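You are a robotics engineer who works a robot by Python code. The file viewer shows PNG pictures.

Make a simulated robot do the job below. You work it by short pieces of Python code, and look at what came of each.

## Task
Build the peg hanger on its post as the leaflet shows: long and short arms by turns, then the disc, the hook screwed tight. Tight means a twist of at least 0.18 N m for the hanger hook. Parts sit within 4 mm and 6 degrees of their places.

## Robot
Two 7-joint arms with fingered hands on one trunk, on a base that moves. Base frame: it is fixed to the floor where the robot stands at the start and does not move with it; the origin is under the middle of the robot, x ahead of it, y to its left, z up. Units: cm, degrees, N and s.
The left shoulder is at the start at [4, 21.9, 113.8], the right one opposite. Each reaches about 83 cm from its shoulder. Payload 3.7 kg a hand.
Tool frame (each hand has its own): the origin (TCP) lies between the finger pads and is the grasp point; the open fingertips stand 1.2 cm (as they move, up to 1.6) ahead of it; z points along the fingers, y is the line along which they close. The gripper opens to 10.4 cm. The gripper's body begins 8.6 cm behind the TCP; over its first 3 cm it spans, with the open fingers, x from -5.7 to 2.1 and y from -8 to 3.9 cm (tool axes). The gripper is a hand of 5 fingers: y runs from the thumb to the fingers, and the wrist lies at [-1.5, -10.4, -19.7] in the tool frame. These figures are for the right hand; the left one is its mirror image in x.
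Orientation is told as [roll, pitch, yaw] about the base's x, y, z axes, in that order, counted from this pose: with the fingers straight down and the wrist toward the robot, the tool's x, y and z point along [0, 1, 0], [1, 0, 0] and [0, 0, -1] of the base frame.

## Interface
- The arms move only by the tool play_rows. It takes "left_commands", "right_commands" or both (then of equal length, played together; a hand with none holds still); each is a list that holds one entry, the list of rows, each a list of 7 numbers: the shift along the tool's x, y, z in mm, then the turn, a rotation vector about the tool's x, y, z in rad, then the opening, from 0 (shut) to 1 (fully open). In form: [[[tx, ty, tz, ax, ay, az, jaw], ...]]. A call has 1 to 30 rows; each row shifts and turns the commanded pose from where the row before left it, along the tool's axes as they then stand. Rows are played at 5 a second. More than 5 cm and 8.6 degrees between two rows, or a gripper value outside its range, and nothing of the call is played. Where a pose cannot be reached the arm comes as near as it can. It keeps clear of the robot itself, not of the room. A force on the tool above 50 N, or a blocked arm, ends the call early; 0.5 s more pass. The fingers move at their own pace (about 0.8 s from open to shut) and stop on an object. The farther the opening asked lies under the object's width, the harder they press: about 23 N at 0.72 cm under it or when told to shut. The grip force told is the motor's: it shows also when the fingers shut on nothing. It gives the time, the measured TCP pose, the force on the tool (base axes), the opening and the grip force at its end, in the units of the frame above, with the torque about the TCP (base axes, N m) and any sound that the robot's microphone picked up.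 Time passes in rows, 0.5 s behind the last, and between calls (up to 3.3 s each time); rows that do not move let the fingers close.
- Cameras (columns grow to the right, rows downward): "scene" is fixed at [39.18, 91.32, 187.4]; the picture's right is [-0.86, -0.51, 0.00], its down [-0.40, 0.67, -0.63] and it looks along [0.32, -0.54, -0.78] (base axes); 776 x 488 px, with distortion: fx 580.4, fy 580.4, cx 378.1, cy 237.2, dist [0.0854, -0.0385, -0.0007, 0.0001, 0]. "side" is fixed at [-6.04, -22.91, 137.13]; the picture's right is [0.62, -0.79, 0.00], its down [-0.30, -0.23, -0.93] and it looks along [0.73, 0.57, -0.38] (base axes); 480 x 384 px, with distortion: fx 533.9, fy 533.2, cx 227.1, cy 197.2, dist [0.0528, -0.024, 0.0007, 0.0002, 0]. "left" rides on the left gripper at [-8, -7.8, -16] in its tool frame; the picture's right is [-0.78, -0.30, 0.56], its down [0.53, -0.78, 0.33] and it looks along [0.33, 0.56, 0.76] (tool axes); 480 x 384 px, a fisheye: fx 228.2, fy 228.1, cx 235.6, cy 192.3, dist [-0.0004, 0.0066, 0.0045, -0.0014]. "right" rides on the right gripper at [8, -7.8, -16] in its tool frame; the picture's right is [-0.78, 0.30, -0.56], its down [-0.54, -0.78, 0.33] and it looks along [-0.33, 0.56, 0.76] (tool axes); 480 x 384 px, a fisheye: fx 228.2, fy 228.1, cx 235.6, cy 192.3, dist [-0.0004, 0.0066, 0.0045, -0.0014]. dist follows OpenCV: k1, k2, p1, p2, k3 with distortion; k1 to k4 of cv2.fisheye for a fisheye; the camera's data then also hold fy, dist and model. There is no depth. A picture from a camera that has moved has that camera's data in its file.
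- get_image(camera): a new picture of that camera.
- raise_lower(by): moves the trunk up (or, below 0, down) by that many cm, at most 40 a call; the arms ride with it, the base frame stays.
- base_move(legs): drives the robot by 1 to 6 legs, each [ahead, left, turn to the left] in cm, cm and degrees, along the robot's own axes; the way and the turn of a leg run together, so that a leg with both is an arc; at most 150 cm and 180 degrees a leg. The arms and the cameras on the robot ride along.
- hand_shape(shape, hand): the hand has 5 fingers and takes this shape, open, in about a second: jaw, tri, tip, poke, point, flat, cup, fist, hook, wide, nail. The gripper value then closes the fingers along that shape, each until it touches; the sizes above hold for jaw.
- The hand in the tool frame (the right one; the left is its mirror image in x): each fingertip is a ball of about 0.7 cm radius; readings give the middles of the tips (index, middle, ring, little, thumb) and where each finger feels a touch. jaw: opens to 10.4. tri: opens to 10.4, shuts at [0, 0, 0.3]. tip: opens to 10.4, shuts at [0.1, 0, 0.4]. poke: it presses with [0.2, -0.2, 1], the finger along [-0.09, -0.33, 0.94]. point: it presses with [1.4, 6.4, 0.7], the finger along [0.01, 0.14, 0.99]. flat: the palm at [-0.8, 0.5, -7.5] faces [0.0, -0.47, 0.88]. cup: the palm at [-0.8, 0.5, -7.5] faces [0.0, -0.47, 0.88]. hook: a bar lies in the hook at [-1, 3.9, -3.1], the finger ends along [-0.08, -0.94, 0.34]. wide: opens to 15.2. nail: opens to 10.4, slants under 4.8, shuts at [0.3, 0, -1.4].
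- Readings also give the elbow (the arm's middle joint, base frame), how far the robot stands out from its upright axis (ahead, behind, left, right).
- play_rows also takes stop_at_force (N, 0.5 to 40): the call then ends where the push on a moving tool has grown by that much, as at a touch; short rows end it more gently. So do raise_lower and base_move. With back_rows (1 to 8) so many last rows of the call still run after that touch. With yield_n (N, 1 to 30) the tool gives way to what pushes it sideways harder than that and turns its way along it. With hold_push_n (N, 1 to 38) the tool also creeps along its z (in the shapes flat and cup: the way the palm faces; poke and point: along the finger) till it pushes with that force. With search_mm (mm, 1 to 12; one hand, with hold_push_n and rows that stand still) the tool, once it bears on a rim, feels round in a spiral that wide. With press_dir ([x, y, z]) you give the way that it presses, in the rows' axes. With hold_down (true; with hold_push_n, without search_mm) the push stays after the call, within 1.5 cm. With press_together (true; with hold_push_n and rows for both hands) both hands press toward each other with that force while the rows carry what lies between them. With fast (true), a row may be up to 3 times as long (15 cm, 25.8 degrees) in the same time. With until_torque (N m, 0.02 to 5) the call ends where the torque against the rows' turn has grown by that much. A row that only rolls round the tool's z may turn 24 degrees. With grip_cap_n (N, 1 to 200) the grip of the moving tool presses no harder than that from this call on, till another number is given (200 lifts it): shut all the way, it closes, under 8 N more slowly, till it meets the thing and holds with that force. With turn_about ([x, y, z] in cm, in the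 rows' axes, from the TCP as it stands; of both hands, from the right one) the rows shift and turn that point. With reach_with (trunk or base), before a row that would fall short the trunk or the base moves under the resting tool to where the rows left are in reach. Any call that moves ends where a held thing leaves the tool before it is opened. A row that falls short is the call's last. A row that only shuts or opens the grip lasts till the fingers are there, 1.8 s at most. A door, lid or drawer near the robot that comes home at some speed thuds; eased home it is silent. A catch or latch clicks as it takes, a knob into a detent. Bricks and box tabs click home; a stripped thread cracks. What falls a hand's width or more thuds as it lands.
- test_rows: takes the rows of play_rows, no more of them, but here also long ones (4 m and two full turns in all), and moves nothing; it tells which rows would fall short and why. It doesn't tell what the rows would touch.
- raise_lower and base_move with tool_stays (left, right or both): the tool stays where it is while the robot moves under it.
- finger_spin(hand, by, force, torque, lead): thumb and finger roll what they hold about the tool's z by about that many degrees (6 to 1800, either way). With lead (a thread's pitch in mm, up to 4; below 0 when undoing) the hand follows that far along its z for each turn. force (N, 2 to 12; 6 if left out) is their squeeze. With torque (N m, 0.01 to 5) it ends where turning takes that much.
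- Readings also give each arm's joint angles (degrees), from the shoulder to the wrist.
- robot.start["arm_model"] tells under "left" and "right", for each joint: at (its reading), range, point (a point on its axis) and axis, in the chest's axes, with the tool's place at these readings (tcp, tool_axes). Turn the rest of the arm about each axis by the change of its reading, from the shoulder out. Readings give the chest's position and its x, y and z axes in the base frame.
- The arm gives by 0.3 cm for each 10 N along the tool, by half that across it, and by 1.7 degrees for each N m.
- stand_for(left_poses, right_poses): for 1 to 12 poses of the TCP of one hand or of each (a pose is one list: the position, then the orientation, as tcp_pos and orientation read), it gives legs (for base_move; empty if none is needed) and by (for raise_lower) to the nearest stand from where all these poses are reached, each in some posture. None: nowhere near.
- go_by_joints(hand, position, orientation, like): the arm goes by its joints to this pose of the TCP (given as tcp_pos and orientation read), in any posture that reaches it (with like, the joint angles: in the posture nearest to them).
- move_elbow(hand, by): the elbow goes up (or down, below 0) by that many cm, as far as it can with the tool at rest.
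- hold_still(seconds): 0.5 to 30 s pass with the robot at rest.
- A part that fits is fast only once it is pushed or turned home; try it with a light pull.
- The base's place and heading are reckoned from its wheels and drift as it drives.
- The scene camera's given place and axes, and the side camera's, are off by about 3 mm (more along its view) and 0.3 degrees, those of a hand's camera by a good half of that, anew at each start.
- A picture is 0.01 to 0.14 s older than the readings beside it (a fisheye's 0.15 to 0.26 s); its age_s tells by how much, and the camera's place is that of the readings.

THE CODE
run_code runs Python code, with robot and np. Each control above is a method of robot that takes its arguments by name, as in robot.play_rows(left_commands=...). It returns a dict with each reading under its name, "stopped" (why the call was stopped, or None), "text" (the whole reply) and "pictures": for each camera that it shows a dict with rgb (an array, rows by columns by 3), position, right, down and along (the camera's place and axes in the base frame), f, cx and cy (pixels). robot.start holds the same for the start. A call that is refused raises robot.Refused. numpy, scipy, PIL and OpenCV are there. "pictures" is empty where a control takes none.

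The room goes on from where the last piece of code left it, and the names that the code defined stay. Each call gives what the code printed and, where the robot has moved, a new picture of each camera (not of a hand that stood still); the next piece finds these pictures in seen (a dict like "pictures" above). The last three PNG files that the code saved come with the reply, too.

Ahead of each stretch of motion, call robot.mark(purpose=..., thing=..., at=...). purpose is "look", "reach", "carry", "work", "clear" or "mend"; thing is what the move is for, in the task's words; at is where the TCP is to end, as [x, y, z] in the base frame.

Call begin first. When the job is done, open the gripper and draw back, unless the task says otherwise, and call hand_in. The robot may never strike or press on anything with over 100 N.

Request:
begin()

```text
The code runs in /workdir/runs/start0.
clock: 0.0
left_tcp_pos: [42.11, 35.89, 116.67]
left_orientation: [-0.1, 0.0, 0.0]
left_contact_force: [0.0, 0.6, -0.1]
left_ft_torque: [-0.04, 0.03, 0.0]
left_grip_width: 10.35
left_grasp_force: 0.1
left_shape: jaw
left_fingertips: [[-0.62, 5.74, 0.34], [1.07, 5.85, 0.44], [2.8, 5.95, 0.01], [4.34, 5.73, -1.92], [-0.03, -5.87, 0.17]]
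left_joint angles: [-4.3, 114.3, 32.0, 108.8, 103.8, -73.3, 31.6]
left_elbow: [6.79, 50.3, 127.47]
right_tcp_pos: [36.06, -2.02, 126.17]
right_orientation: [0.0, 0.1, 0.0]
right_contact_force: [0.5, 0.1, 0.0]
right_ft_torque: [0.0, 0.0, 0.02]
right_grip_width: 10.38
right_grasp_force: 0.1
right_shape: jaw
right_fingertips: [[0.57, 5.74, 0.31], [-1.11, 5.88, 0.38], [-2.79, 5.86, 0.06], [-4.3, 5.71, -1.95], [-0.01, -5.8, 0.21]]
right_joint angles: [150.4, 21.4, -95.2, 98.8, -68.0, 90.2, -103.5]
right_elbow: [19.1, -31.55, 140.1]
trunk travel left (down, up): [-37.5, 9.6]
robot x, y, heading: [-0.17, -0.15, -0.1]
stands out: [49.7, 36.0, 58.2, 37.4]
chest position: [0.06, 0.19, 113.79]
chest axes: [[1.0, 0.0, -0.0007], [0.0, 1.0, -0.0015], [0.0007, 0.0015, 1.0]]
at 0 s; pictures: scene, right, left, side
```

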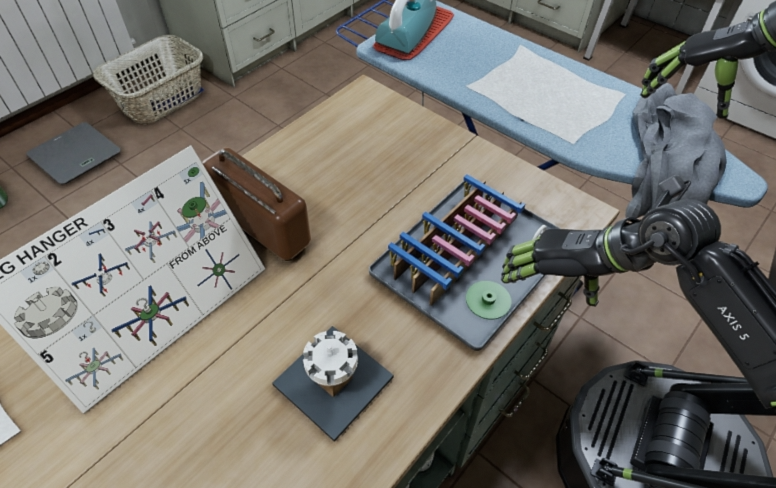

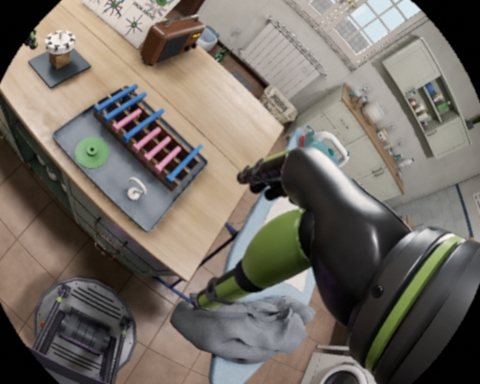

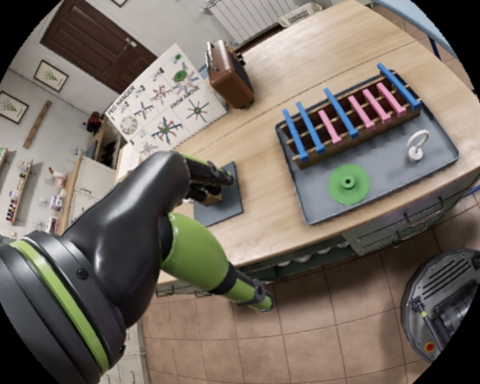

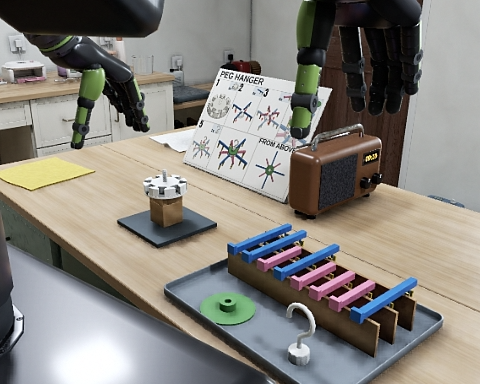

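```python
import numpy as np, cv2, os
from PIL import Image
print(robot.start.keys())
P=robot.start['pictures']
for k,v in P.items():
    print(k,{a:(b if a!='rgb' else b.shape) for a,b in v.items()})
print(robot.start['arm_model'])
def crop(img,x0,y0,x1,y1,s,name):
    im=Image.fromarray(img[y0:y1,x0:x1]).resize(((x1-x0)*s,(y1-y0)*s),Image.BICUBIC); im.save(name)
crop(P['scene']['rgb'],0,130,280,420,4,'a.png')
crop(P['scene']['rgb'],260,160,560,450,4,'b.png')
crop(P['side']['rgb'],100,150,460,384,4,'c.png')
```

```text
dict_keys(['stopped', 'text', 'clock', 'left_tcp_pos', 'left_orientation', 'left_contact_force', 'left_ft_torque', 'left_grip_width', 'left_grasp_force', 'left_shape', 'left_fingertips', 'left_joint angles', 'left_elbow', 'right_tcp_pos', 'right_orientation', 'right_contact_force', 'right_ft_torque', 'right_grip_width', 'right_grasp_force', 'right_shape', 'right_fingertips', 'right_joint angles', 'right_elbow', 'trunk travel left (down, up)', 'robot x, y, heading', 'stands out', 'chest position', 'chest axes', 'pictures', 'arm_model'])
scene {'position': array([ 39.18,  91.32, 187.4 ]), 'right': array([-0.8602, -0.51  ,  0.    ]), 'down': array([-0.3954,  0.6668, -0.6317]), 'along': array([ 0.3222, -0.5434, -0.7752]), 'f': 580.4, 'cx': 378.1, 'cy': 237.2, 'fy': 580.4, 'dist': array([ 0.0854, -0.0385, -0.0007,  0.0001,  0.    ]), 'model': 'radial', 'age_s': 0.029, 'rgb': (488, 776, 3)}
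right {'position': array([ 28.44,   6.15, 142.17]), 'right': array([ 0.2951, -0.7774,  0.5556]), 'down': array([-0.7784, -0.5328, -0.3321]), 'along': array([ 0.5542, -0.3345, -0.7622]), 'f': 228.2, 'cx': 235.6, 'cy': 192.3, 'fy': 228.1, 'dist': array([-0.0004,  0.0066,  0.0045, -0.0014]), 'model': 'fisheye', 'age_s': 0.17, 'rgb': (384, 480, 3)}
left {'position': array([ 34.22,  28.03, 132.8 ]), 'right': array([-0.2939, -0.7782, -0.5551]), 'down': array([-0.7771,  0.5326, -0.3353]), 'along': array([ 0.5566,  0.3327, -0.7612]), 'f': 228.2, 'cx': 235.6, 'cy': 192.3, 'fy': 228.1, 'dist': array([-0.0004,  0.0066,  0.0045, -0.0014]), 'model': 'fisheye', 'age_s': 0.17, 'rgb': (384, 480, 3)}
side {'position': array([ -6.04, -22.91, 137.13]), 'right': array([ 0.6183, -0.7859,  0.    ]), 'down': array([-0.2965, -0.2333, -0.9261]), 'along': array([ 0.7278,  0.5726, -0.3773]), 'f': 533.9, 'cx': 227.1, 'cy': 197.2, 'fy': 533.2, 'dist': array([ 0.0528, -0.024 ,  0.0007,  0.0002,  0.    ]), 'model': 'radial', 'age_s': 0.04, 'rgb': (384, 480, 3)}
{'left': {'at': [-4.29, 114.33, 32.04, 108.83, 103.81, -73.34, 31.58], 'range': [[-66.0, 170.0], [-23.0, 147.0], [-147.0, 147.0], [2.0, 144.0], [-164.0, 164.0], [-115.0, 115.0], [-172.0, 172.0]], 'point': [[3.92, 14.89, 0.08], [3.92, 21.74, 0.09], [4.21, 30.41, 4.02], [6.65, 50.18, 14.01], [15.0, 47.07, 17.53], [31.41, 37.09, 22.77], [34.73, 37.09, 18.39]], 'axis': [[0.0, -1.0, -0.0015], [0.9972, 0.0001, -0.0741], [-0.0305, -0.9105, -0.4123], [0.4718, 0.3505, -0.8091], [-0.8242, 0.5014, -0.2633], [-0.4169, -0.8518, -0.3172], [-0.6035, -0.0015, 0.7973]], 'slides': [False, False, False, False, False, False, False], 'tcp': [41.9, 35.62, 3.07], 'tool_axes': [[-0.0007, 1.0, 0.0013], [1.0, 0.0007, 0.0021], [0.0021, 0.0013, -1.0]]}, 'right': {'at': [150.39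, 21.45, -95.17, 98.78, -67.95, 90.24, -103.5], 'range': [[-66.0, 170.0], [-23.0, 147.0], [-147.0, 147.0], [2.0, 144.0], [-164.0, 164.0], [-115.0, 115.0], [-172.0, 172.0]], 'point': [[3.92, -15.23, 0.04], [3.92, -22.09, 0.03], [8.29, -25.58, 7.73], [19.0, -31.87, 26.24], [21.72, -23.21, 29.29], [25.41, -3.86, 32.22], [28.72, -3.85, 27.83]], 'axis': [[0.0, -1.0, -0.0015], [0.8697, 0.0008, -0.4935], [0.4593, -0.3669, 0.809], [-0.8499, 0.0831, 0.5203], [0.185, 0.9717, 0.1469], [-0.7763, 0.2361, -0.5844], [0.6018, 0.0019, -0.7987]], 'slides': [False, False, False, False, False, False, False], 'tcp': [35.85, -2.31, 12.5], 'tool_axes': [[0.0011, 1.0, 0.0032], [1.0, -0.0011, 0.0], [0.0, 0.0032, -1.0]]}}
at 0 s; pictures: a.png, b.png, c.png
```

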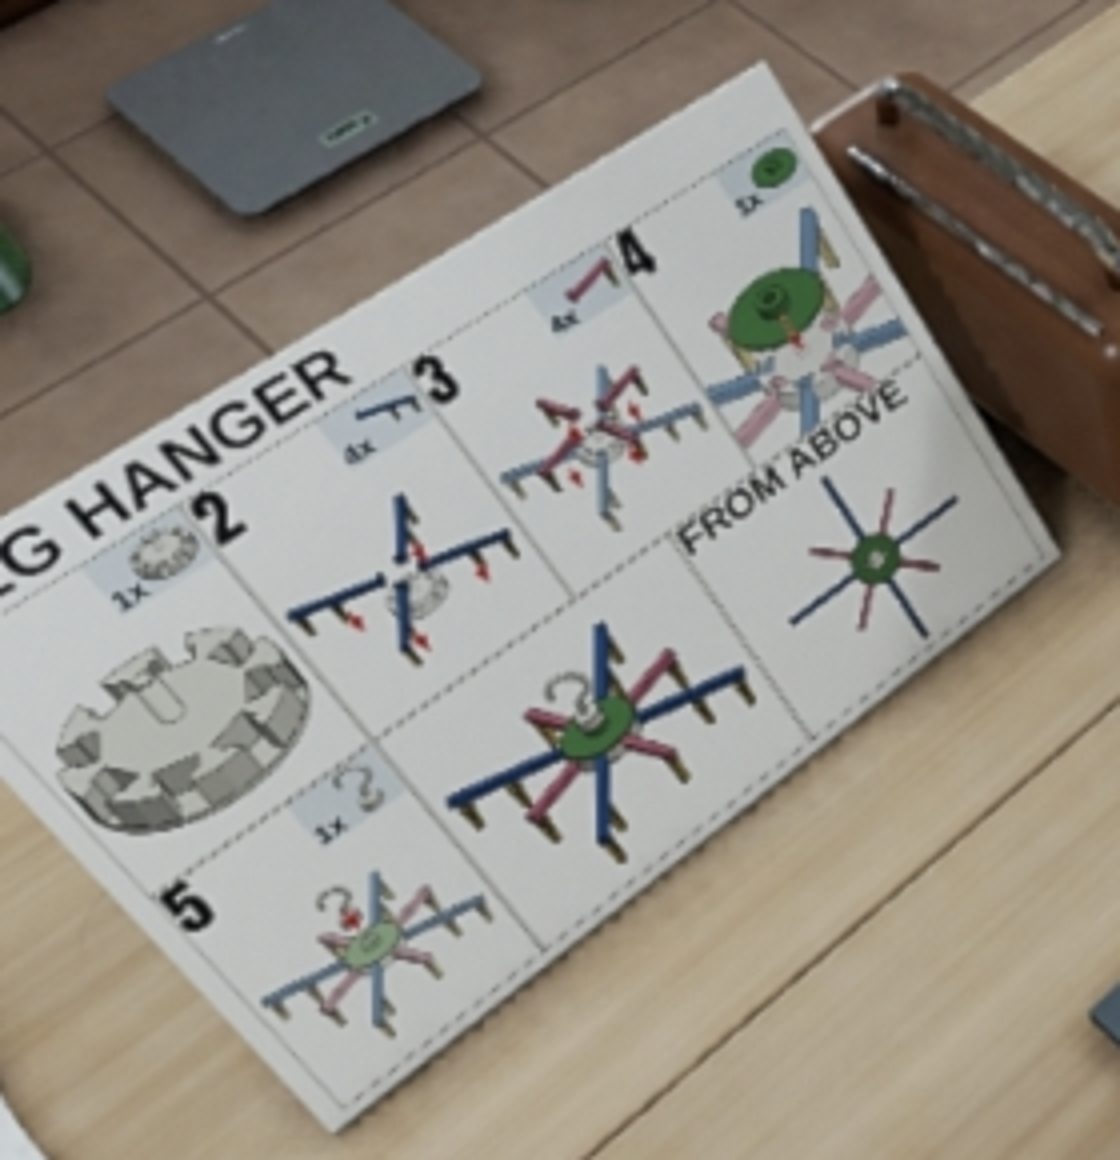

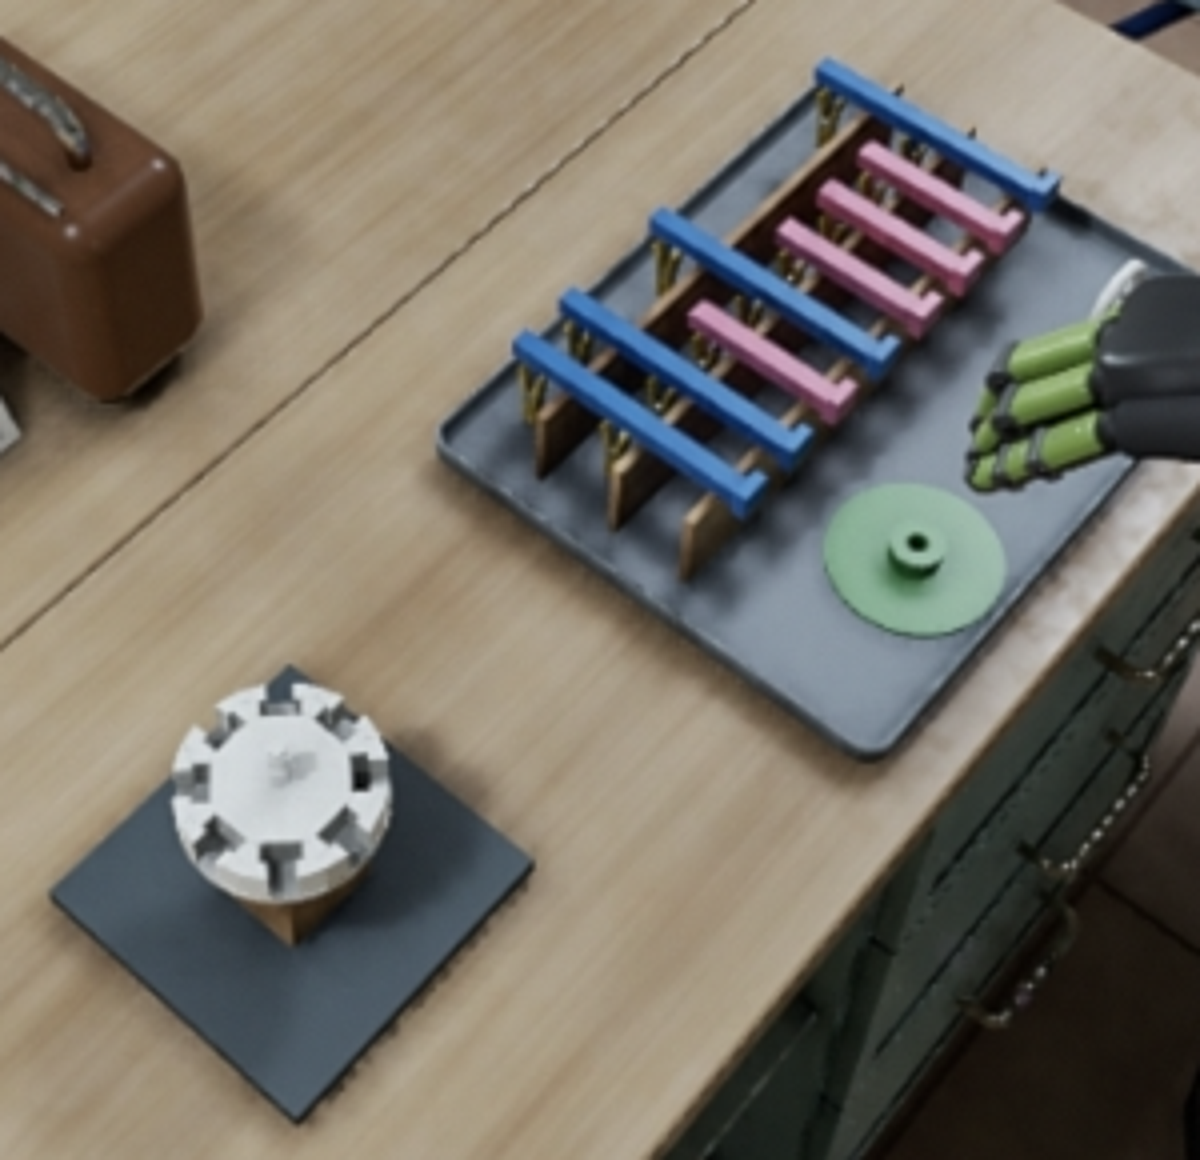

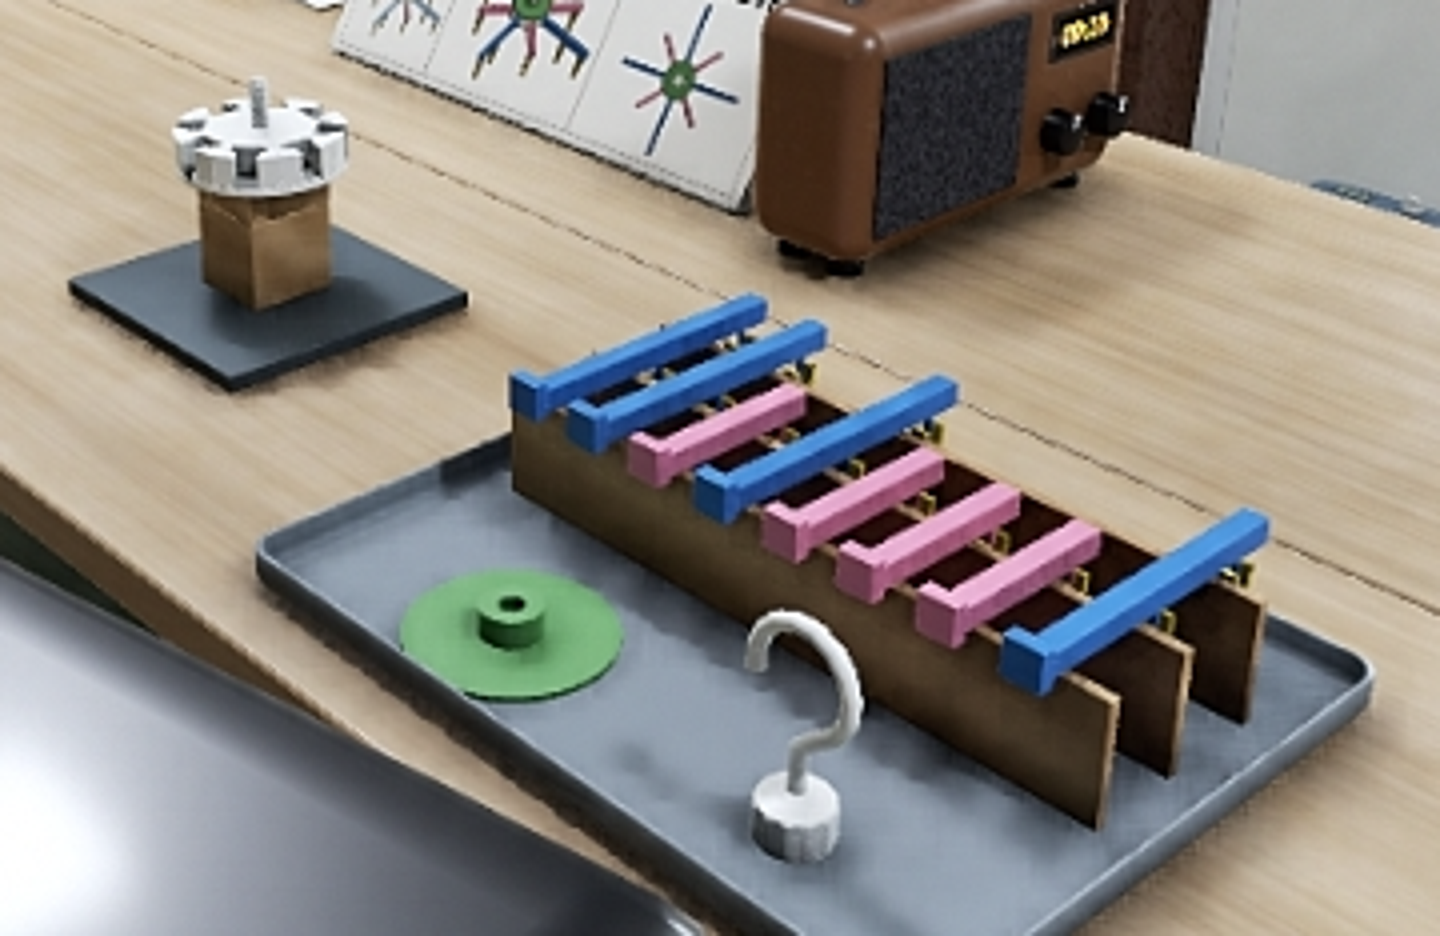

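```python
from scipy.spatial.transform import Rotation as Rot
from scipy.optimize import least_squares
r=robot.get_image(camera='scene')
print(r.keys()); print(r['text'])
def avg(cam,n=8):
    ims=[];p=None
    for i in range(n):
        r=robot.get_image(camera=cam); p=r['pictures'][cam]; ims.append(p['rgb'].astype(float))
    q=dict(p); q['rgb']=np.clip(np.mean(ims,0),0,255).astype(np.uint8); q['std']=np.std(ims,0).mean()
    return q
S0={c:avg(c,8) for c in ['scene','side','left','right']}
for c in S0: print(c,S0[c]['std'],S0[c]['position'],S0[c]['right'])
def camR(p): 
    R=np.array([p['right'],p['down'],p['along']],float)
    u,s,vt=np.linalg.svd(R); return u@vt
def proj(p,X):
    X=np.atleast_2d(np.array(X,float)); c=(X-p['position'])@camR(p).T
    d=p['dist']
    if p['model']=='fisheye':
        r=np.hypot(c[:,0],c[:,1]); th=np.arctan2(r,c[:,2])
        td=th*(1+d[0]*th**2+d[1]*th**4+d[2]*th**6+d[3]*th**8)
        x=td*c[:,0]/np.maximum(r,1e-9); y=td*c[:,1]/np.maximum(r,1e-9)
    else:
        a=c[:,0]/c[:,2]; b=c[:,1]/c[:,2]; r2=a*a+b*b
        k=1+d[0]*r2+d[1]*r2**2+d[4]*r2**3
        x=a*k+2*d[2]*a*b+d[3]*(r2+2*a*a); y=b*k+d[2]*(r2+2*b*b)+2*d[3]*a*b
    return np.stack([p['f']*x+p['cx'],p['fy']*y+p['cy']],1)
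def ray(p,uv):
    uv=np.atleast_2d(np.array(uv,float)); K=np.array([[p['f'],0,p['cx']],[0,p['fy'],p['cy']],[0,0,1]])
    if p['model']=='fisheye':
        x=(uv[:,0]-p['cx'])/p['f']; y=(uv[:,1]-p['cy'])/p['fy']; td=np.hypot(x,y); th=td.copy(); d=p['dist']
        for i in range(20): th=td/(1+d[0]*th**2+d[1]*th**4+d[2]*th**6+d[3]*th**8)
        c=np.stack([np.sin(th)*x/np.maximum(td,1e-9),np.sin(th)*y/np.maximum(td,1e-9),np.cos(th)],1)
    else:
        n=cv2.undistortPoints(uv.reshape(-1,1,2),K,np.array(p['dist'])).reshape(-1,2)
        c=np.c_[n,np.ones(len(n))]; c/=np.linalg.norm(c,axis=1)[:,None]
    return c@camR(p)
def onz(p,uv,z):
    d=ray(p,uv); t=(z-p['position'][2])/d[:,2]; return p['position']+d*t[:,None]
def tri(obs):
    A=np.zeros((3,3));b=np.zeros(3)
    for p,uv in obs:
        d=ray(p,uv)[0]; M=np.eye(3)-np.outer(d,d); A+=M; b+=M@p['position']
    X=np.linalg.solve(A,b)
    return X,[np.round(proj(p,X)[0]-np.array(uv),2) for p,uv in obs]
def zoom(p,x0,y0,x1,y1,s,name,lines=None,pts=None,grid=10,gamma=1.0):
    img=p['rgb'] if isinstance(p,dict) else p
    M=np.array([[s,0,-s*x0],[0,s,-s*y0]],float)  # out = s*(u-x0)
    im=cv2.warpAffine(img,M,(int((x1-x0)*s),int((y1-y0)*s)),flags=cv2.INTER_CUBIC)
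    if gamma!=1: im=(255*(im/255.)**gamma).astype(np.uint8)
    im=np.ascontiguousarray(im)
    if grid:
        for u in range(int(np.ceil(x0/grid))*grid,int(x1),grid):
            cv2.line(im,(int((u-x0)*s),0),(int((u-x0)*s),8),(255,255,0),1); cv2.putText(im,str(u),(int((u-x0)*s)-12,20),0,0.4,(255,255,0),1)
        for v in range(int(np.ceil(y0/grid))*grid,int(y1),grid):
            cv2.line(im,(0,int((v-y0)*s)),(8,int((v-y0)*s)),(255,255,0),1); cv2.putText(im,str(v),(10,int((v-y0)*s)+4),0,0.4,(255,255,0),1)
    if lines is not None:
        for L in lines:
            col=(255,0,0)
            if isinstance(L,tuple): L,col=L
            uv=proj(p,L); q=((uv-[x0,y0])*s*16).astype(np.int32)
            cv2.polylines(im,[q],False,col,1,cv2.LINE_AA,4)
    if pts is not None:
        for uv in proj(p,pts):
            cv2.circle(im,tuple(((uv-[x0,y0])*s).astype(int).tolist()),3,(255,0,0),-1)
    if name: Image.fromarray(im).save(name)
    return im
zoom(S0['scene'],295,320,365,395,14,'a.png')
zoom(S0['side'],135,160,195,235,14,'b.png')
zoom(S0['side'],220,215,330,295,11,'c.png')
```

```text
dict_keys(['stopped', 'text', 'taken', 'pictures'])
taken
scene 0.690086396197719 [ 39.18  91.32 187.4 ] [-0.8602 -0.51    0.    ]
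side 0.7013319874808643 [ -6.04 -22.91 137.13] [ 0.6183 -0.7859  0.    ]
left 7.306225347612467 [ 34.22  28.03 132.8 ] [-0.2939 -0.7782 -0.5551]
right 4.556455145268149 [ 28.44   6.15 142.17] [ 0.2951 -0.7774  0.5556]
at 0 s; pictures: a.png, b.png, c.png
```

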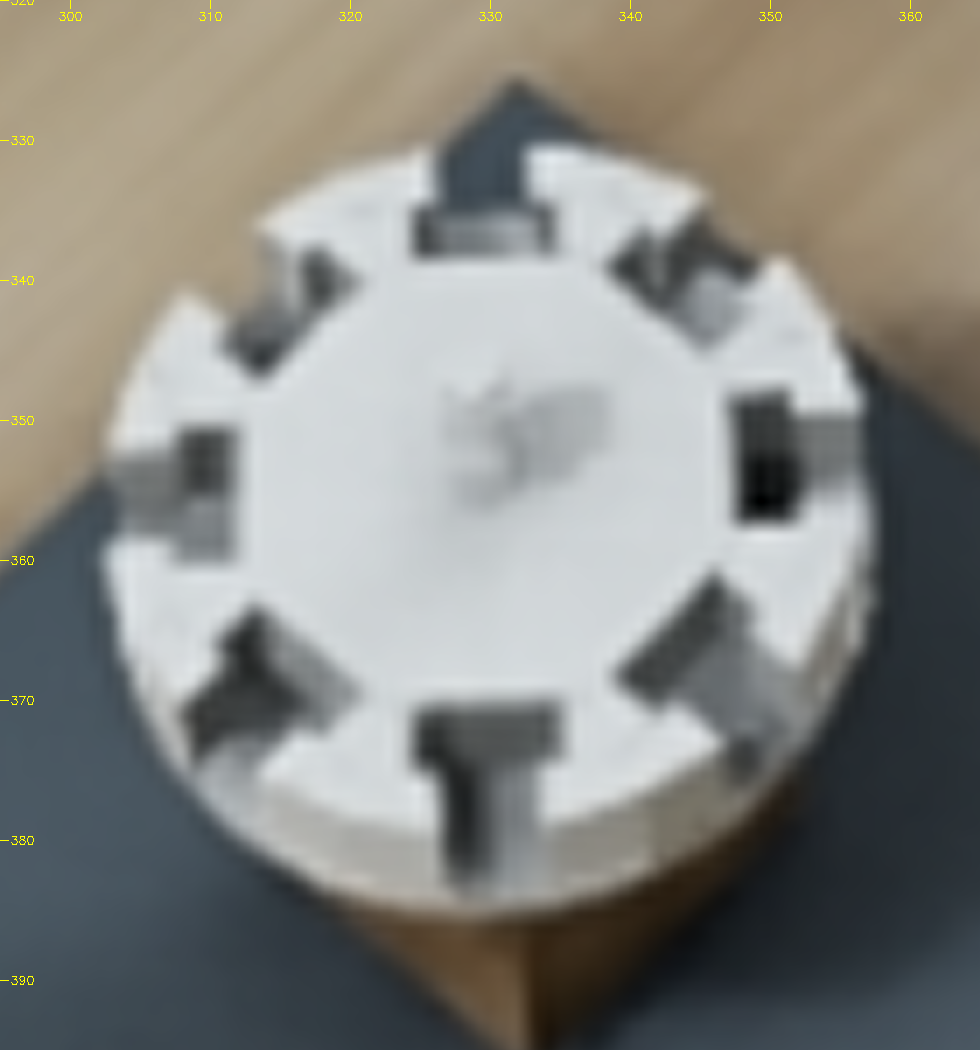

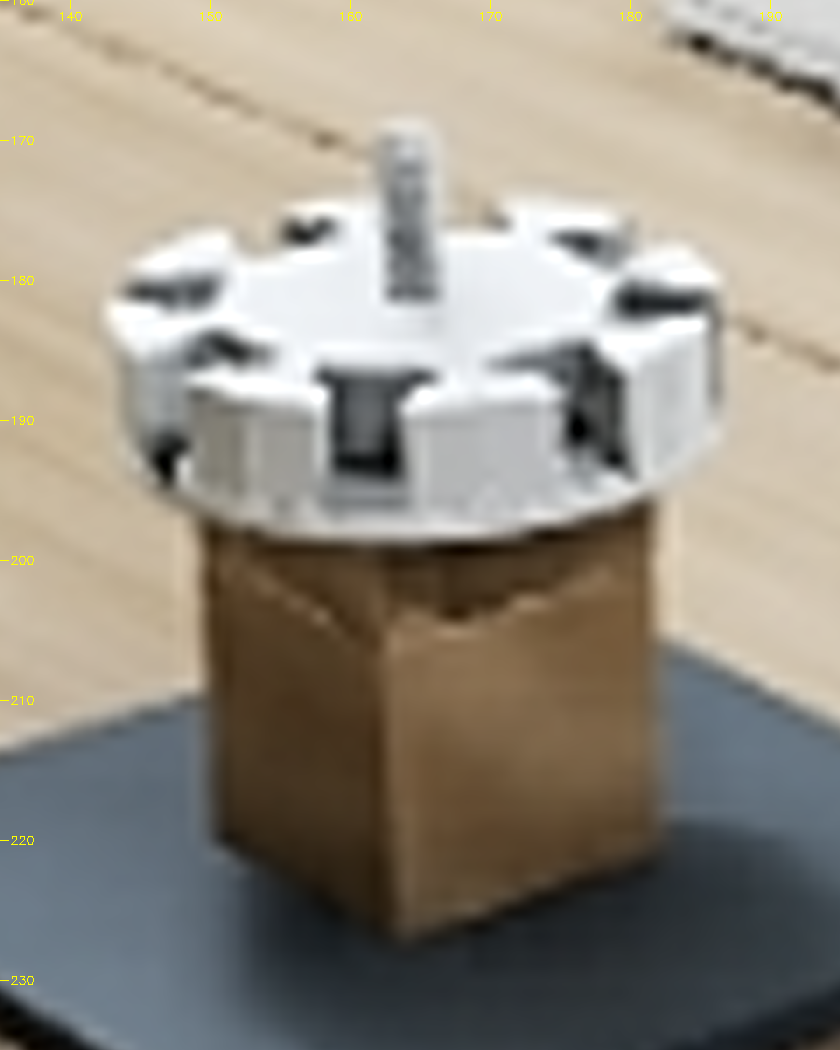

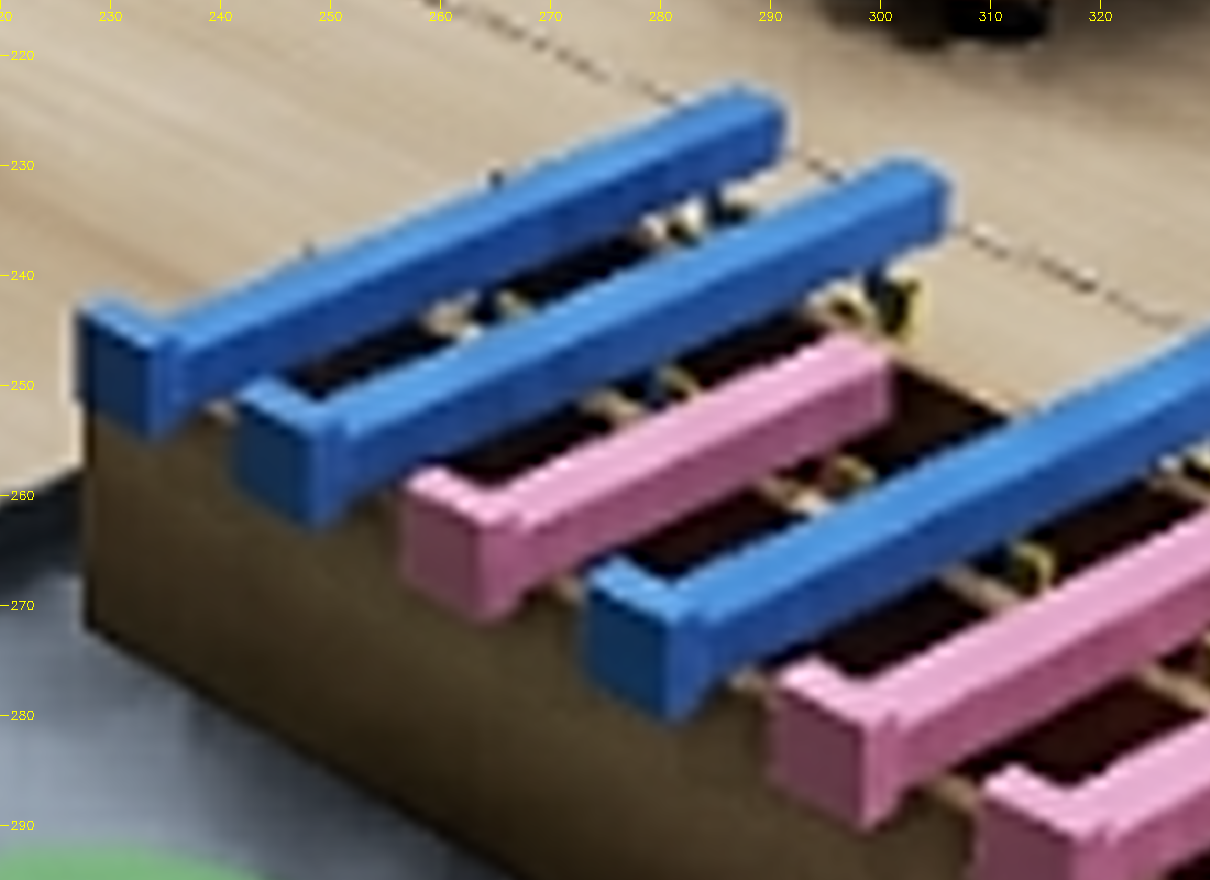

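```python
zoom(S0['scene'],380,165,540,315,7,'a.png')
zoom(S0['left'],270,55,440,215,7,'b.png')
zoom(S0['right'],20,20,220,230,6,'c.png')
```

```text
at 0 s; pictures: a.png, b.png, c.png
```

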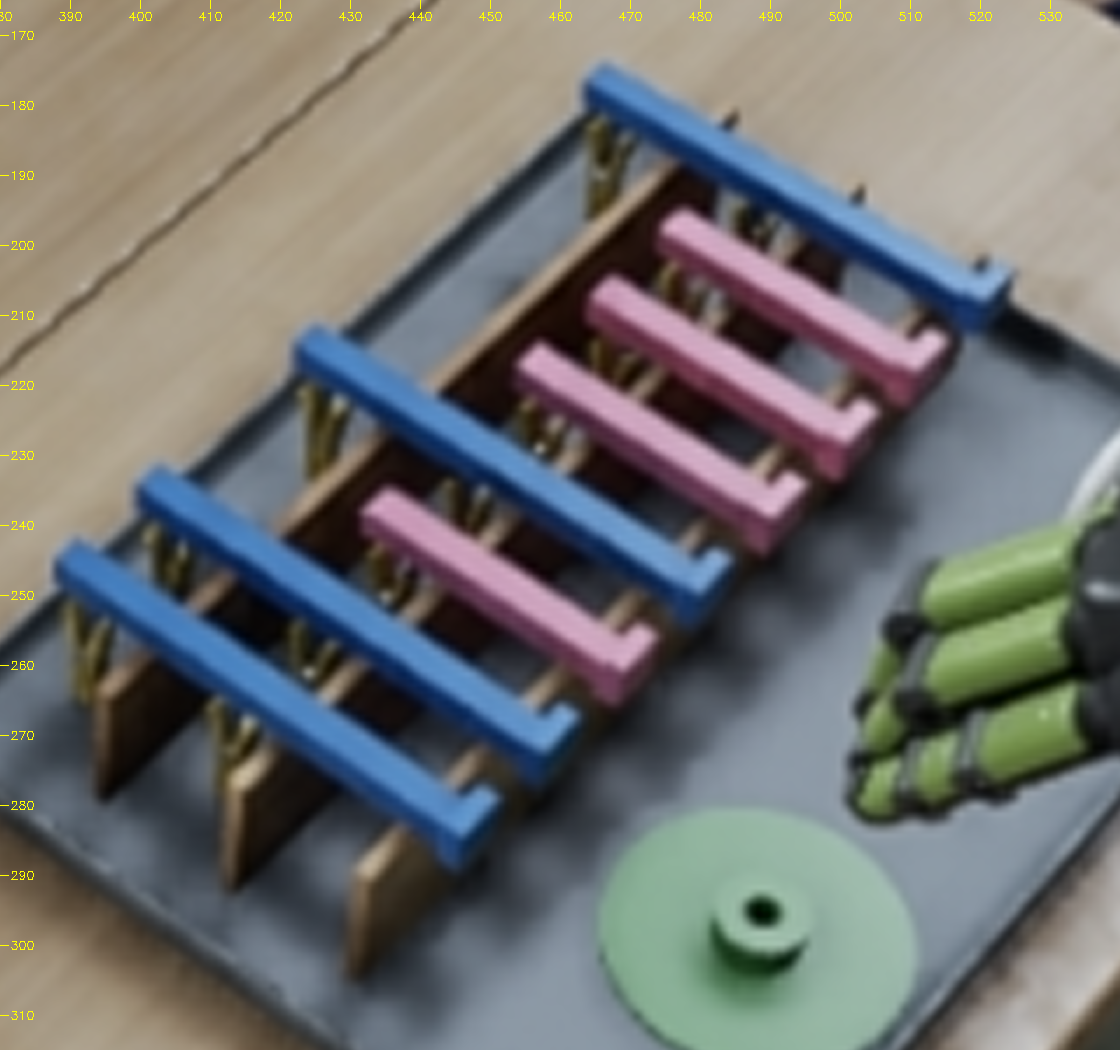

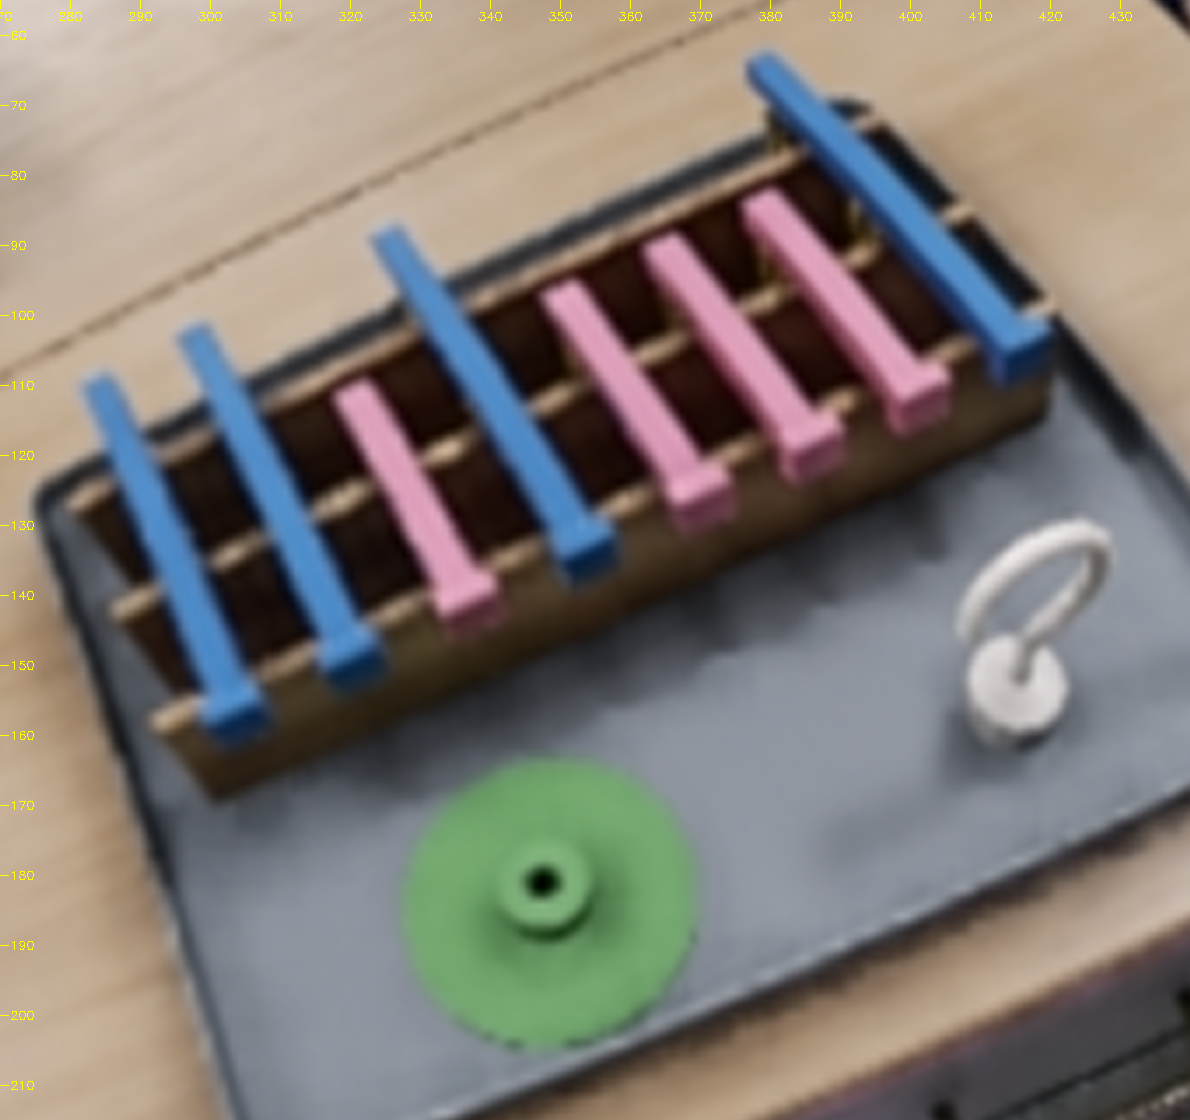

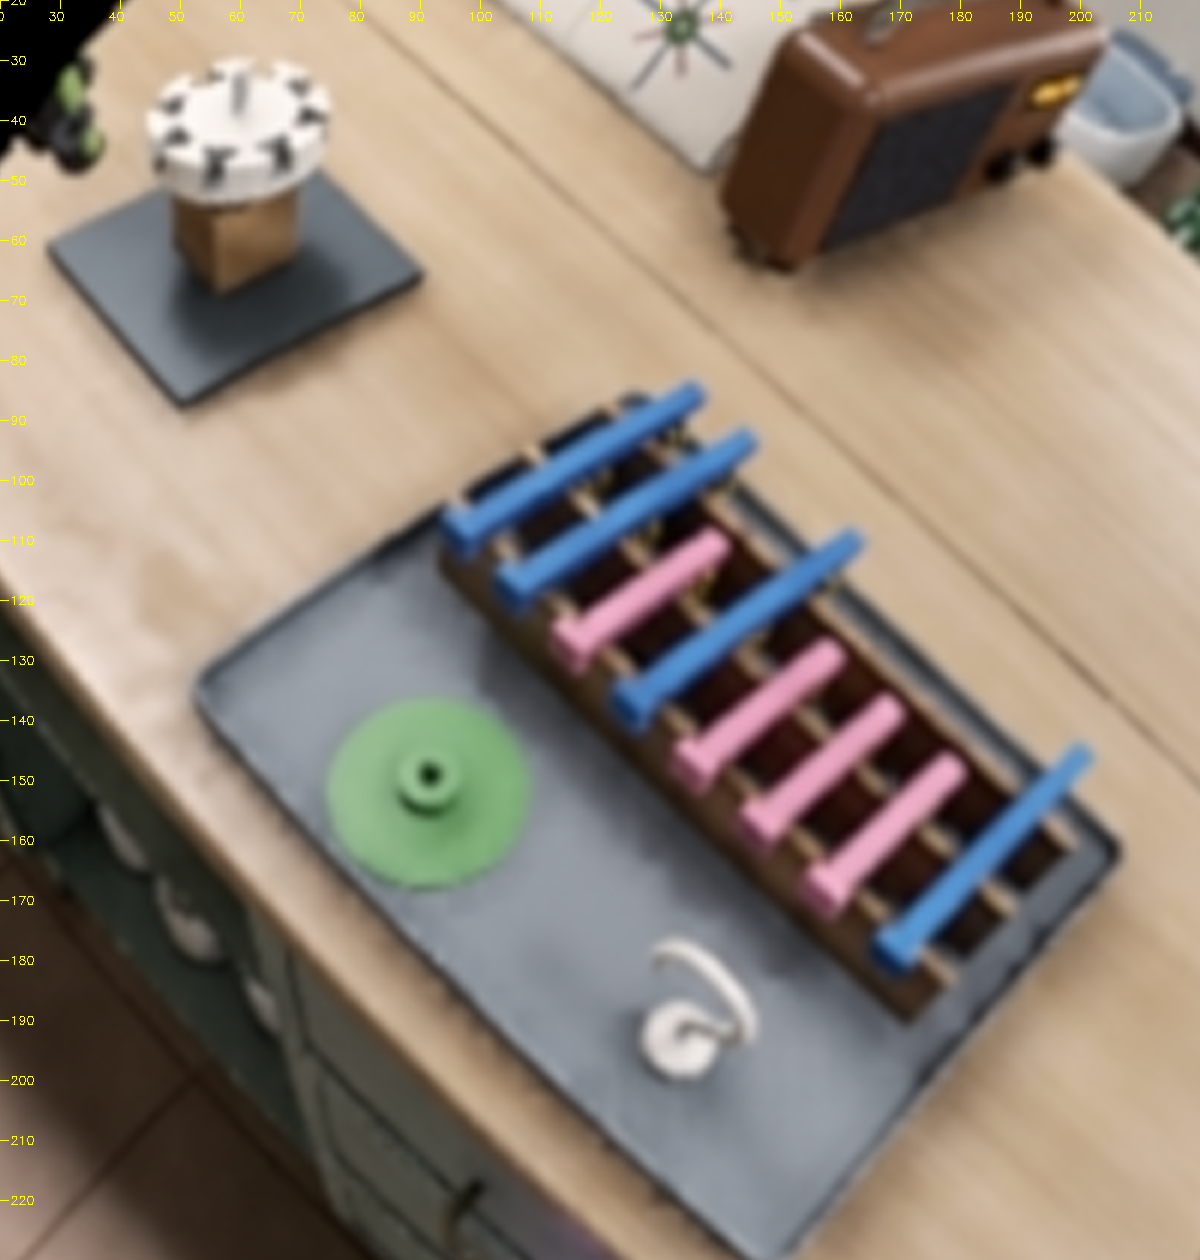

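```python
zoom(S0['side'],190,280,330,375,9,'a.png')
zoom(S0['side'],175,60,335,205,8,'b.png')
zoom(S0['side'],320,265,430,365,11,'c.png')
```

```text
at 0 s; pictures: a.png, b.png, c.png
```

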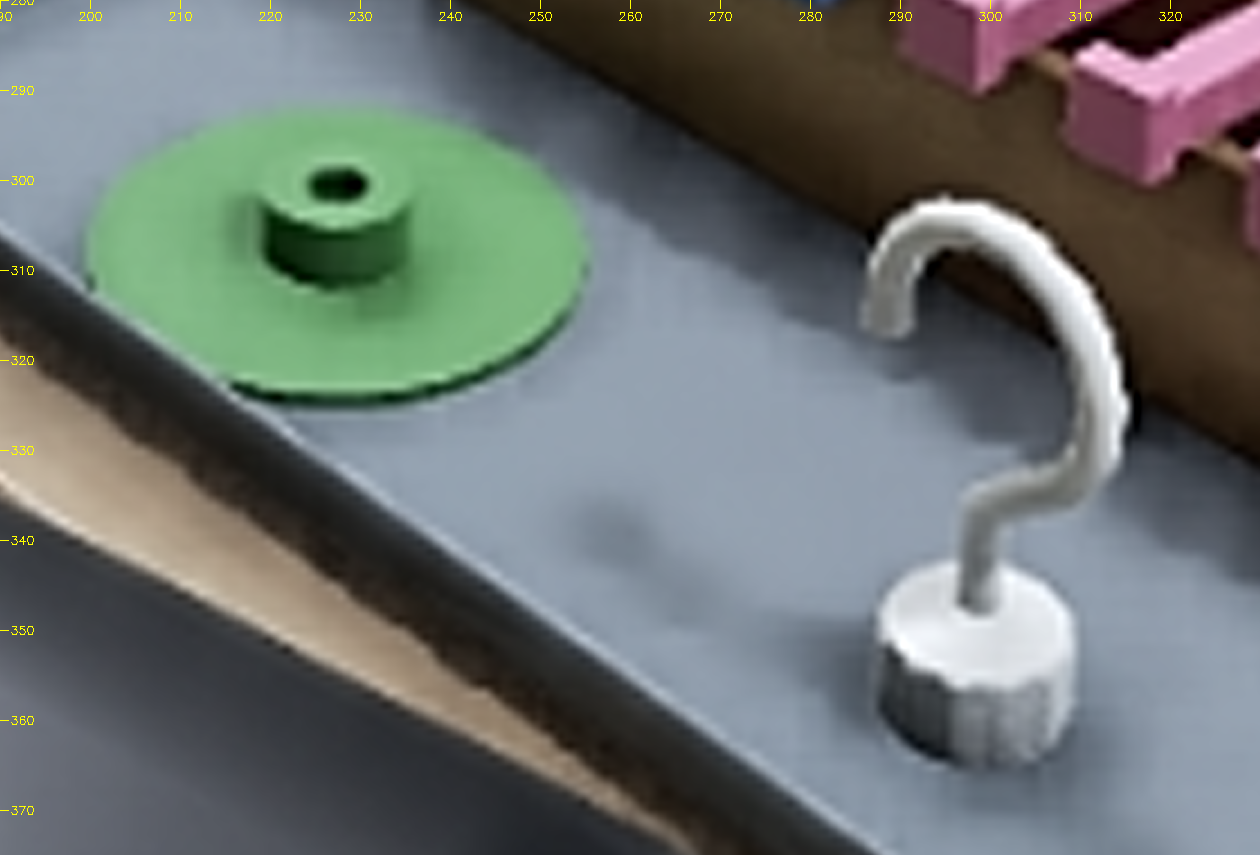

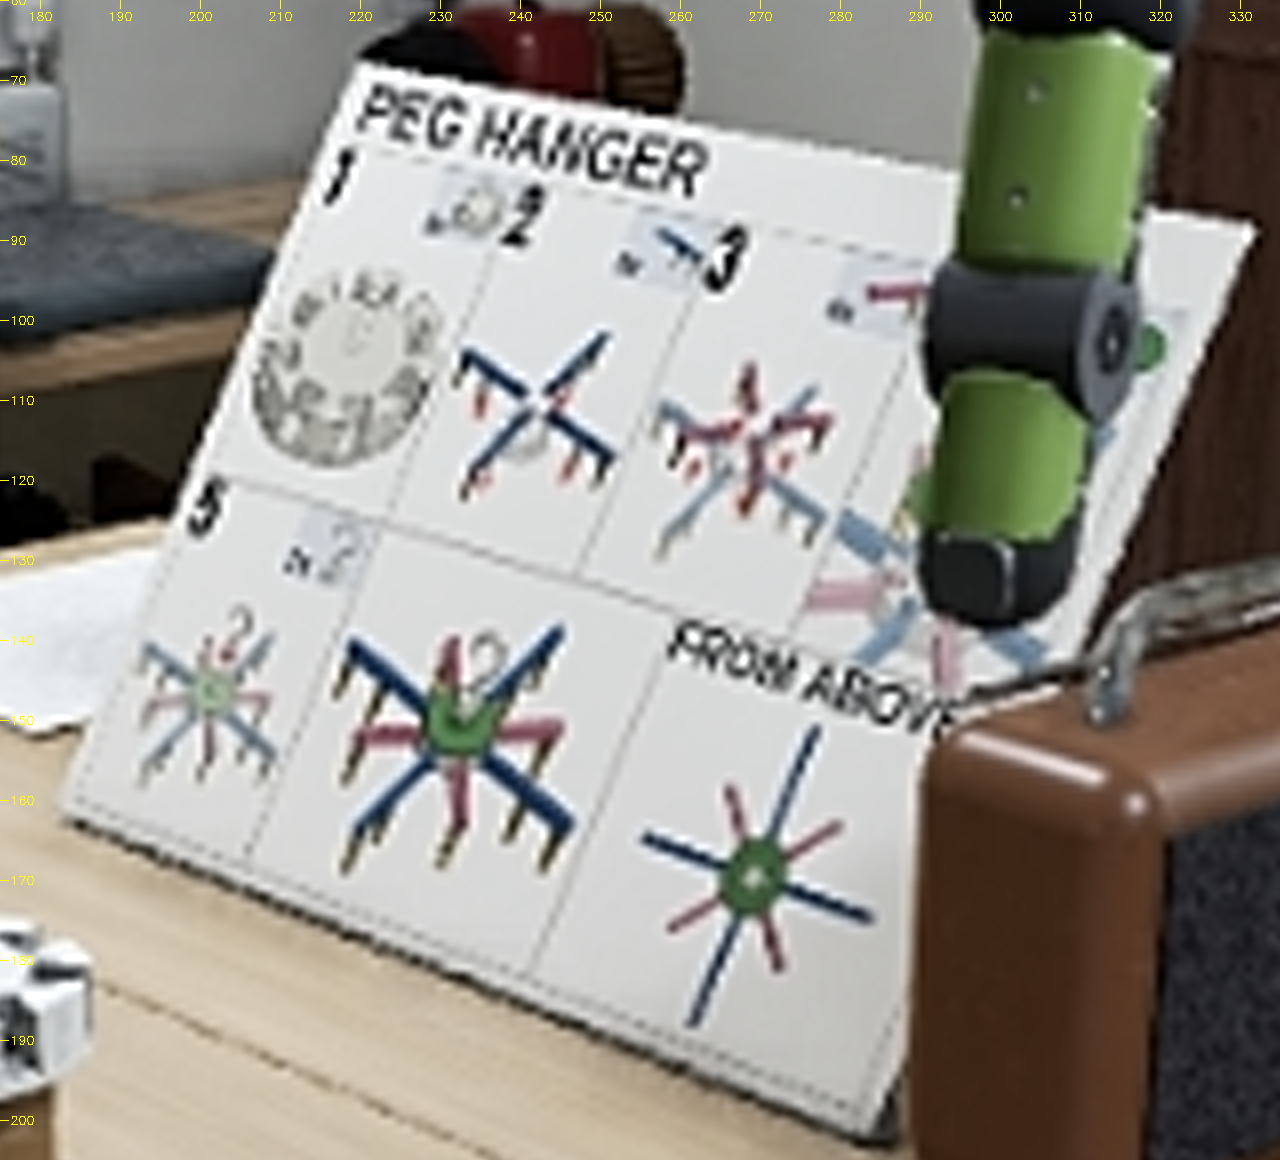

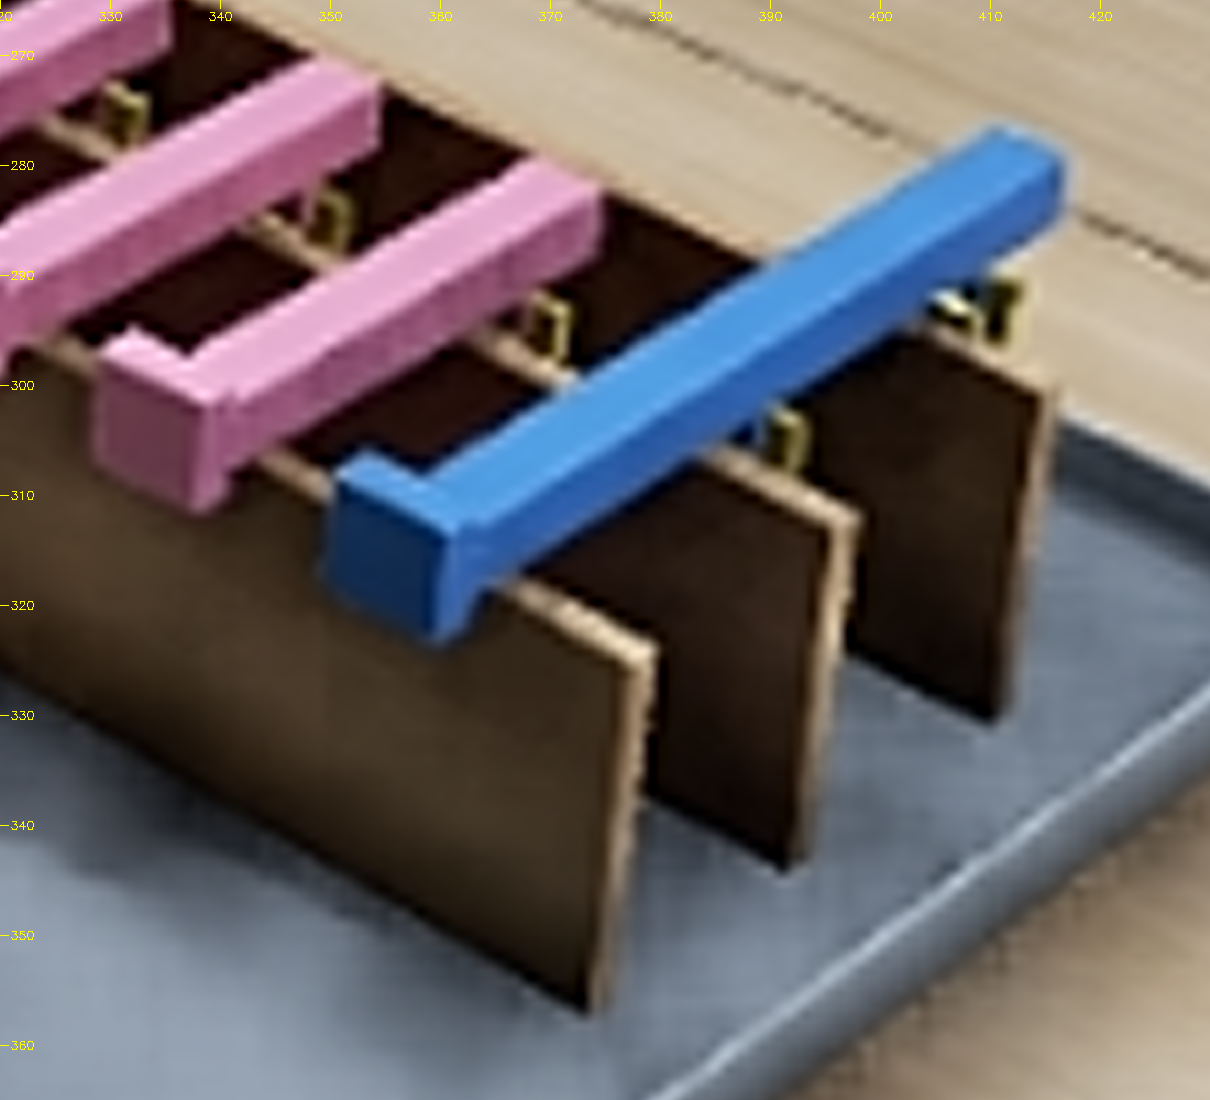

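```python
def T(**k): 
    X,e=tri([(S0[c],uv) for c,uv in k.items()]); print(np.round(X,2),[tuple(x.tolist()) for x in e]); return X
print('disc');T(scene=(488.8,295.0),side=(227.5,300.4),left=(347.5,180.9),right=(91.7,149.0))
print('hub');T(scene=(329.6,354.0),side=(164.6,181),right=(60,39.5))
print('stud');T(scene=(329,347),side=(164.2,169),right=(60,32.5))
print('hook nut');T(side=(298.6,348.5),left=(415.3,152.2),right=(133.3,192.3))
print('arm0 tip');T(scene=(390.5,244.8),side=(288.8,224),left=(283.5,109),right=(135.5,84.5))
print('arm0 head');T(scene=(447.3,280.7),side=(231.5,244.2),left=(303,156),right=(96.5,106.5))
print('arm7 tip');T(scene=(465.3,175.8),side=(414,278),left=(378.5,63),right=(200.8,145))
print('arm7 head');T(scene=(520.8,205.5),side=(356.8,310),left=(414.5,103.5),right=(168.5,178))
zoom(S0['scene'],260,310,410,450,7,'a.png')
zoom(S0['side'],110,160,230,255,9,'b.png')
zoom(S0['left'],170,140,270,240,9,'c.png')
```

```text
disc
[53.21 23.47 88.31] [(0.38, 0.38), (0.71, -1.16), (-1.09, 0.33), (0.36, 1.07)]
hub
[70.71 54.52 96.91] [(-0.03, 0.24), (0.49, -0.33), (-0.26, 0.19)]
stud
[70.62 54.52 99.58] [(0.01, -0.05), (0.0, 0.09), (-0.01, -0.06)]
hook nut
[49.68  7.89 88.49] [(0.39, -1.83), (-1.16, 0.71), (0.53, 1.5)]
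arm0 tip
[75.12 25.82 93.54] [(-0.33, -0.78), (-0.3, -1.33), (-0.31, 1.38), (0.61, 0.95)]
arm0 head
[60.67 28.5  94.08] [(0.26, 0.41), (0.37, -1.21), (-1.25, 0.04), (0.28, 1.43)]
arm7 tip
[70.39 -0.39 93.43] [(0.17, -0.59), (0.12, -1.48), (-0.82, 1.28), (0.48, 0.97)]
arm7 head
[55.89  2.48 93.82] [(0.34, 0.55), (-0.05, -1.07), (-0.51, 0.64), (0.98, 0.37)]
at 0 s; pictures: a.png, b.png, c.png
```

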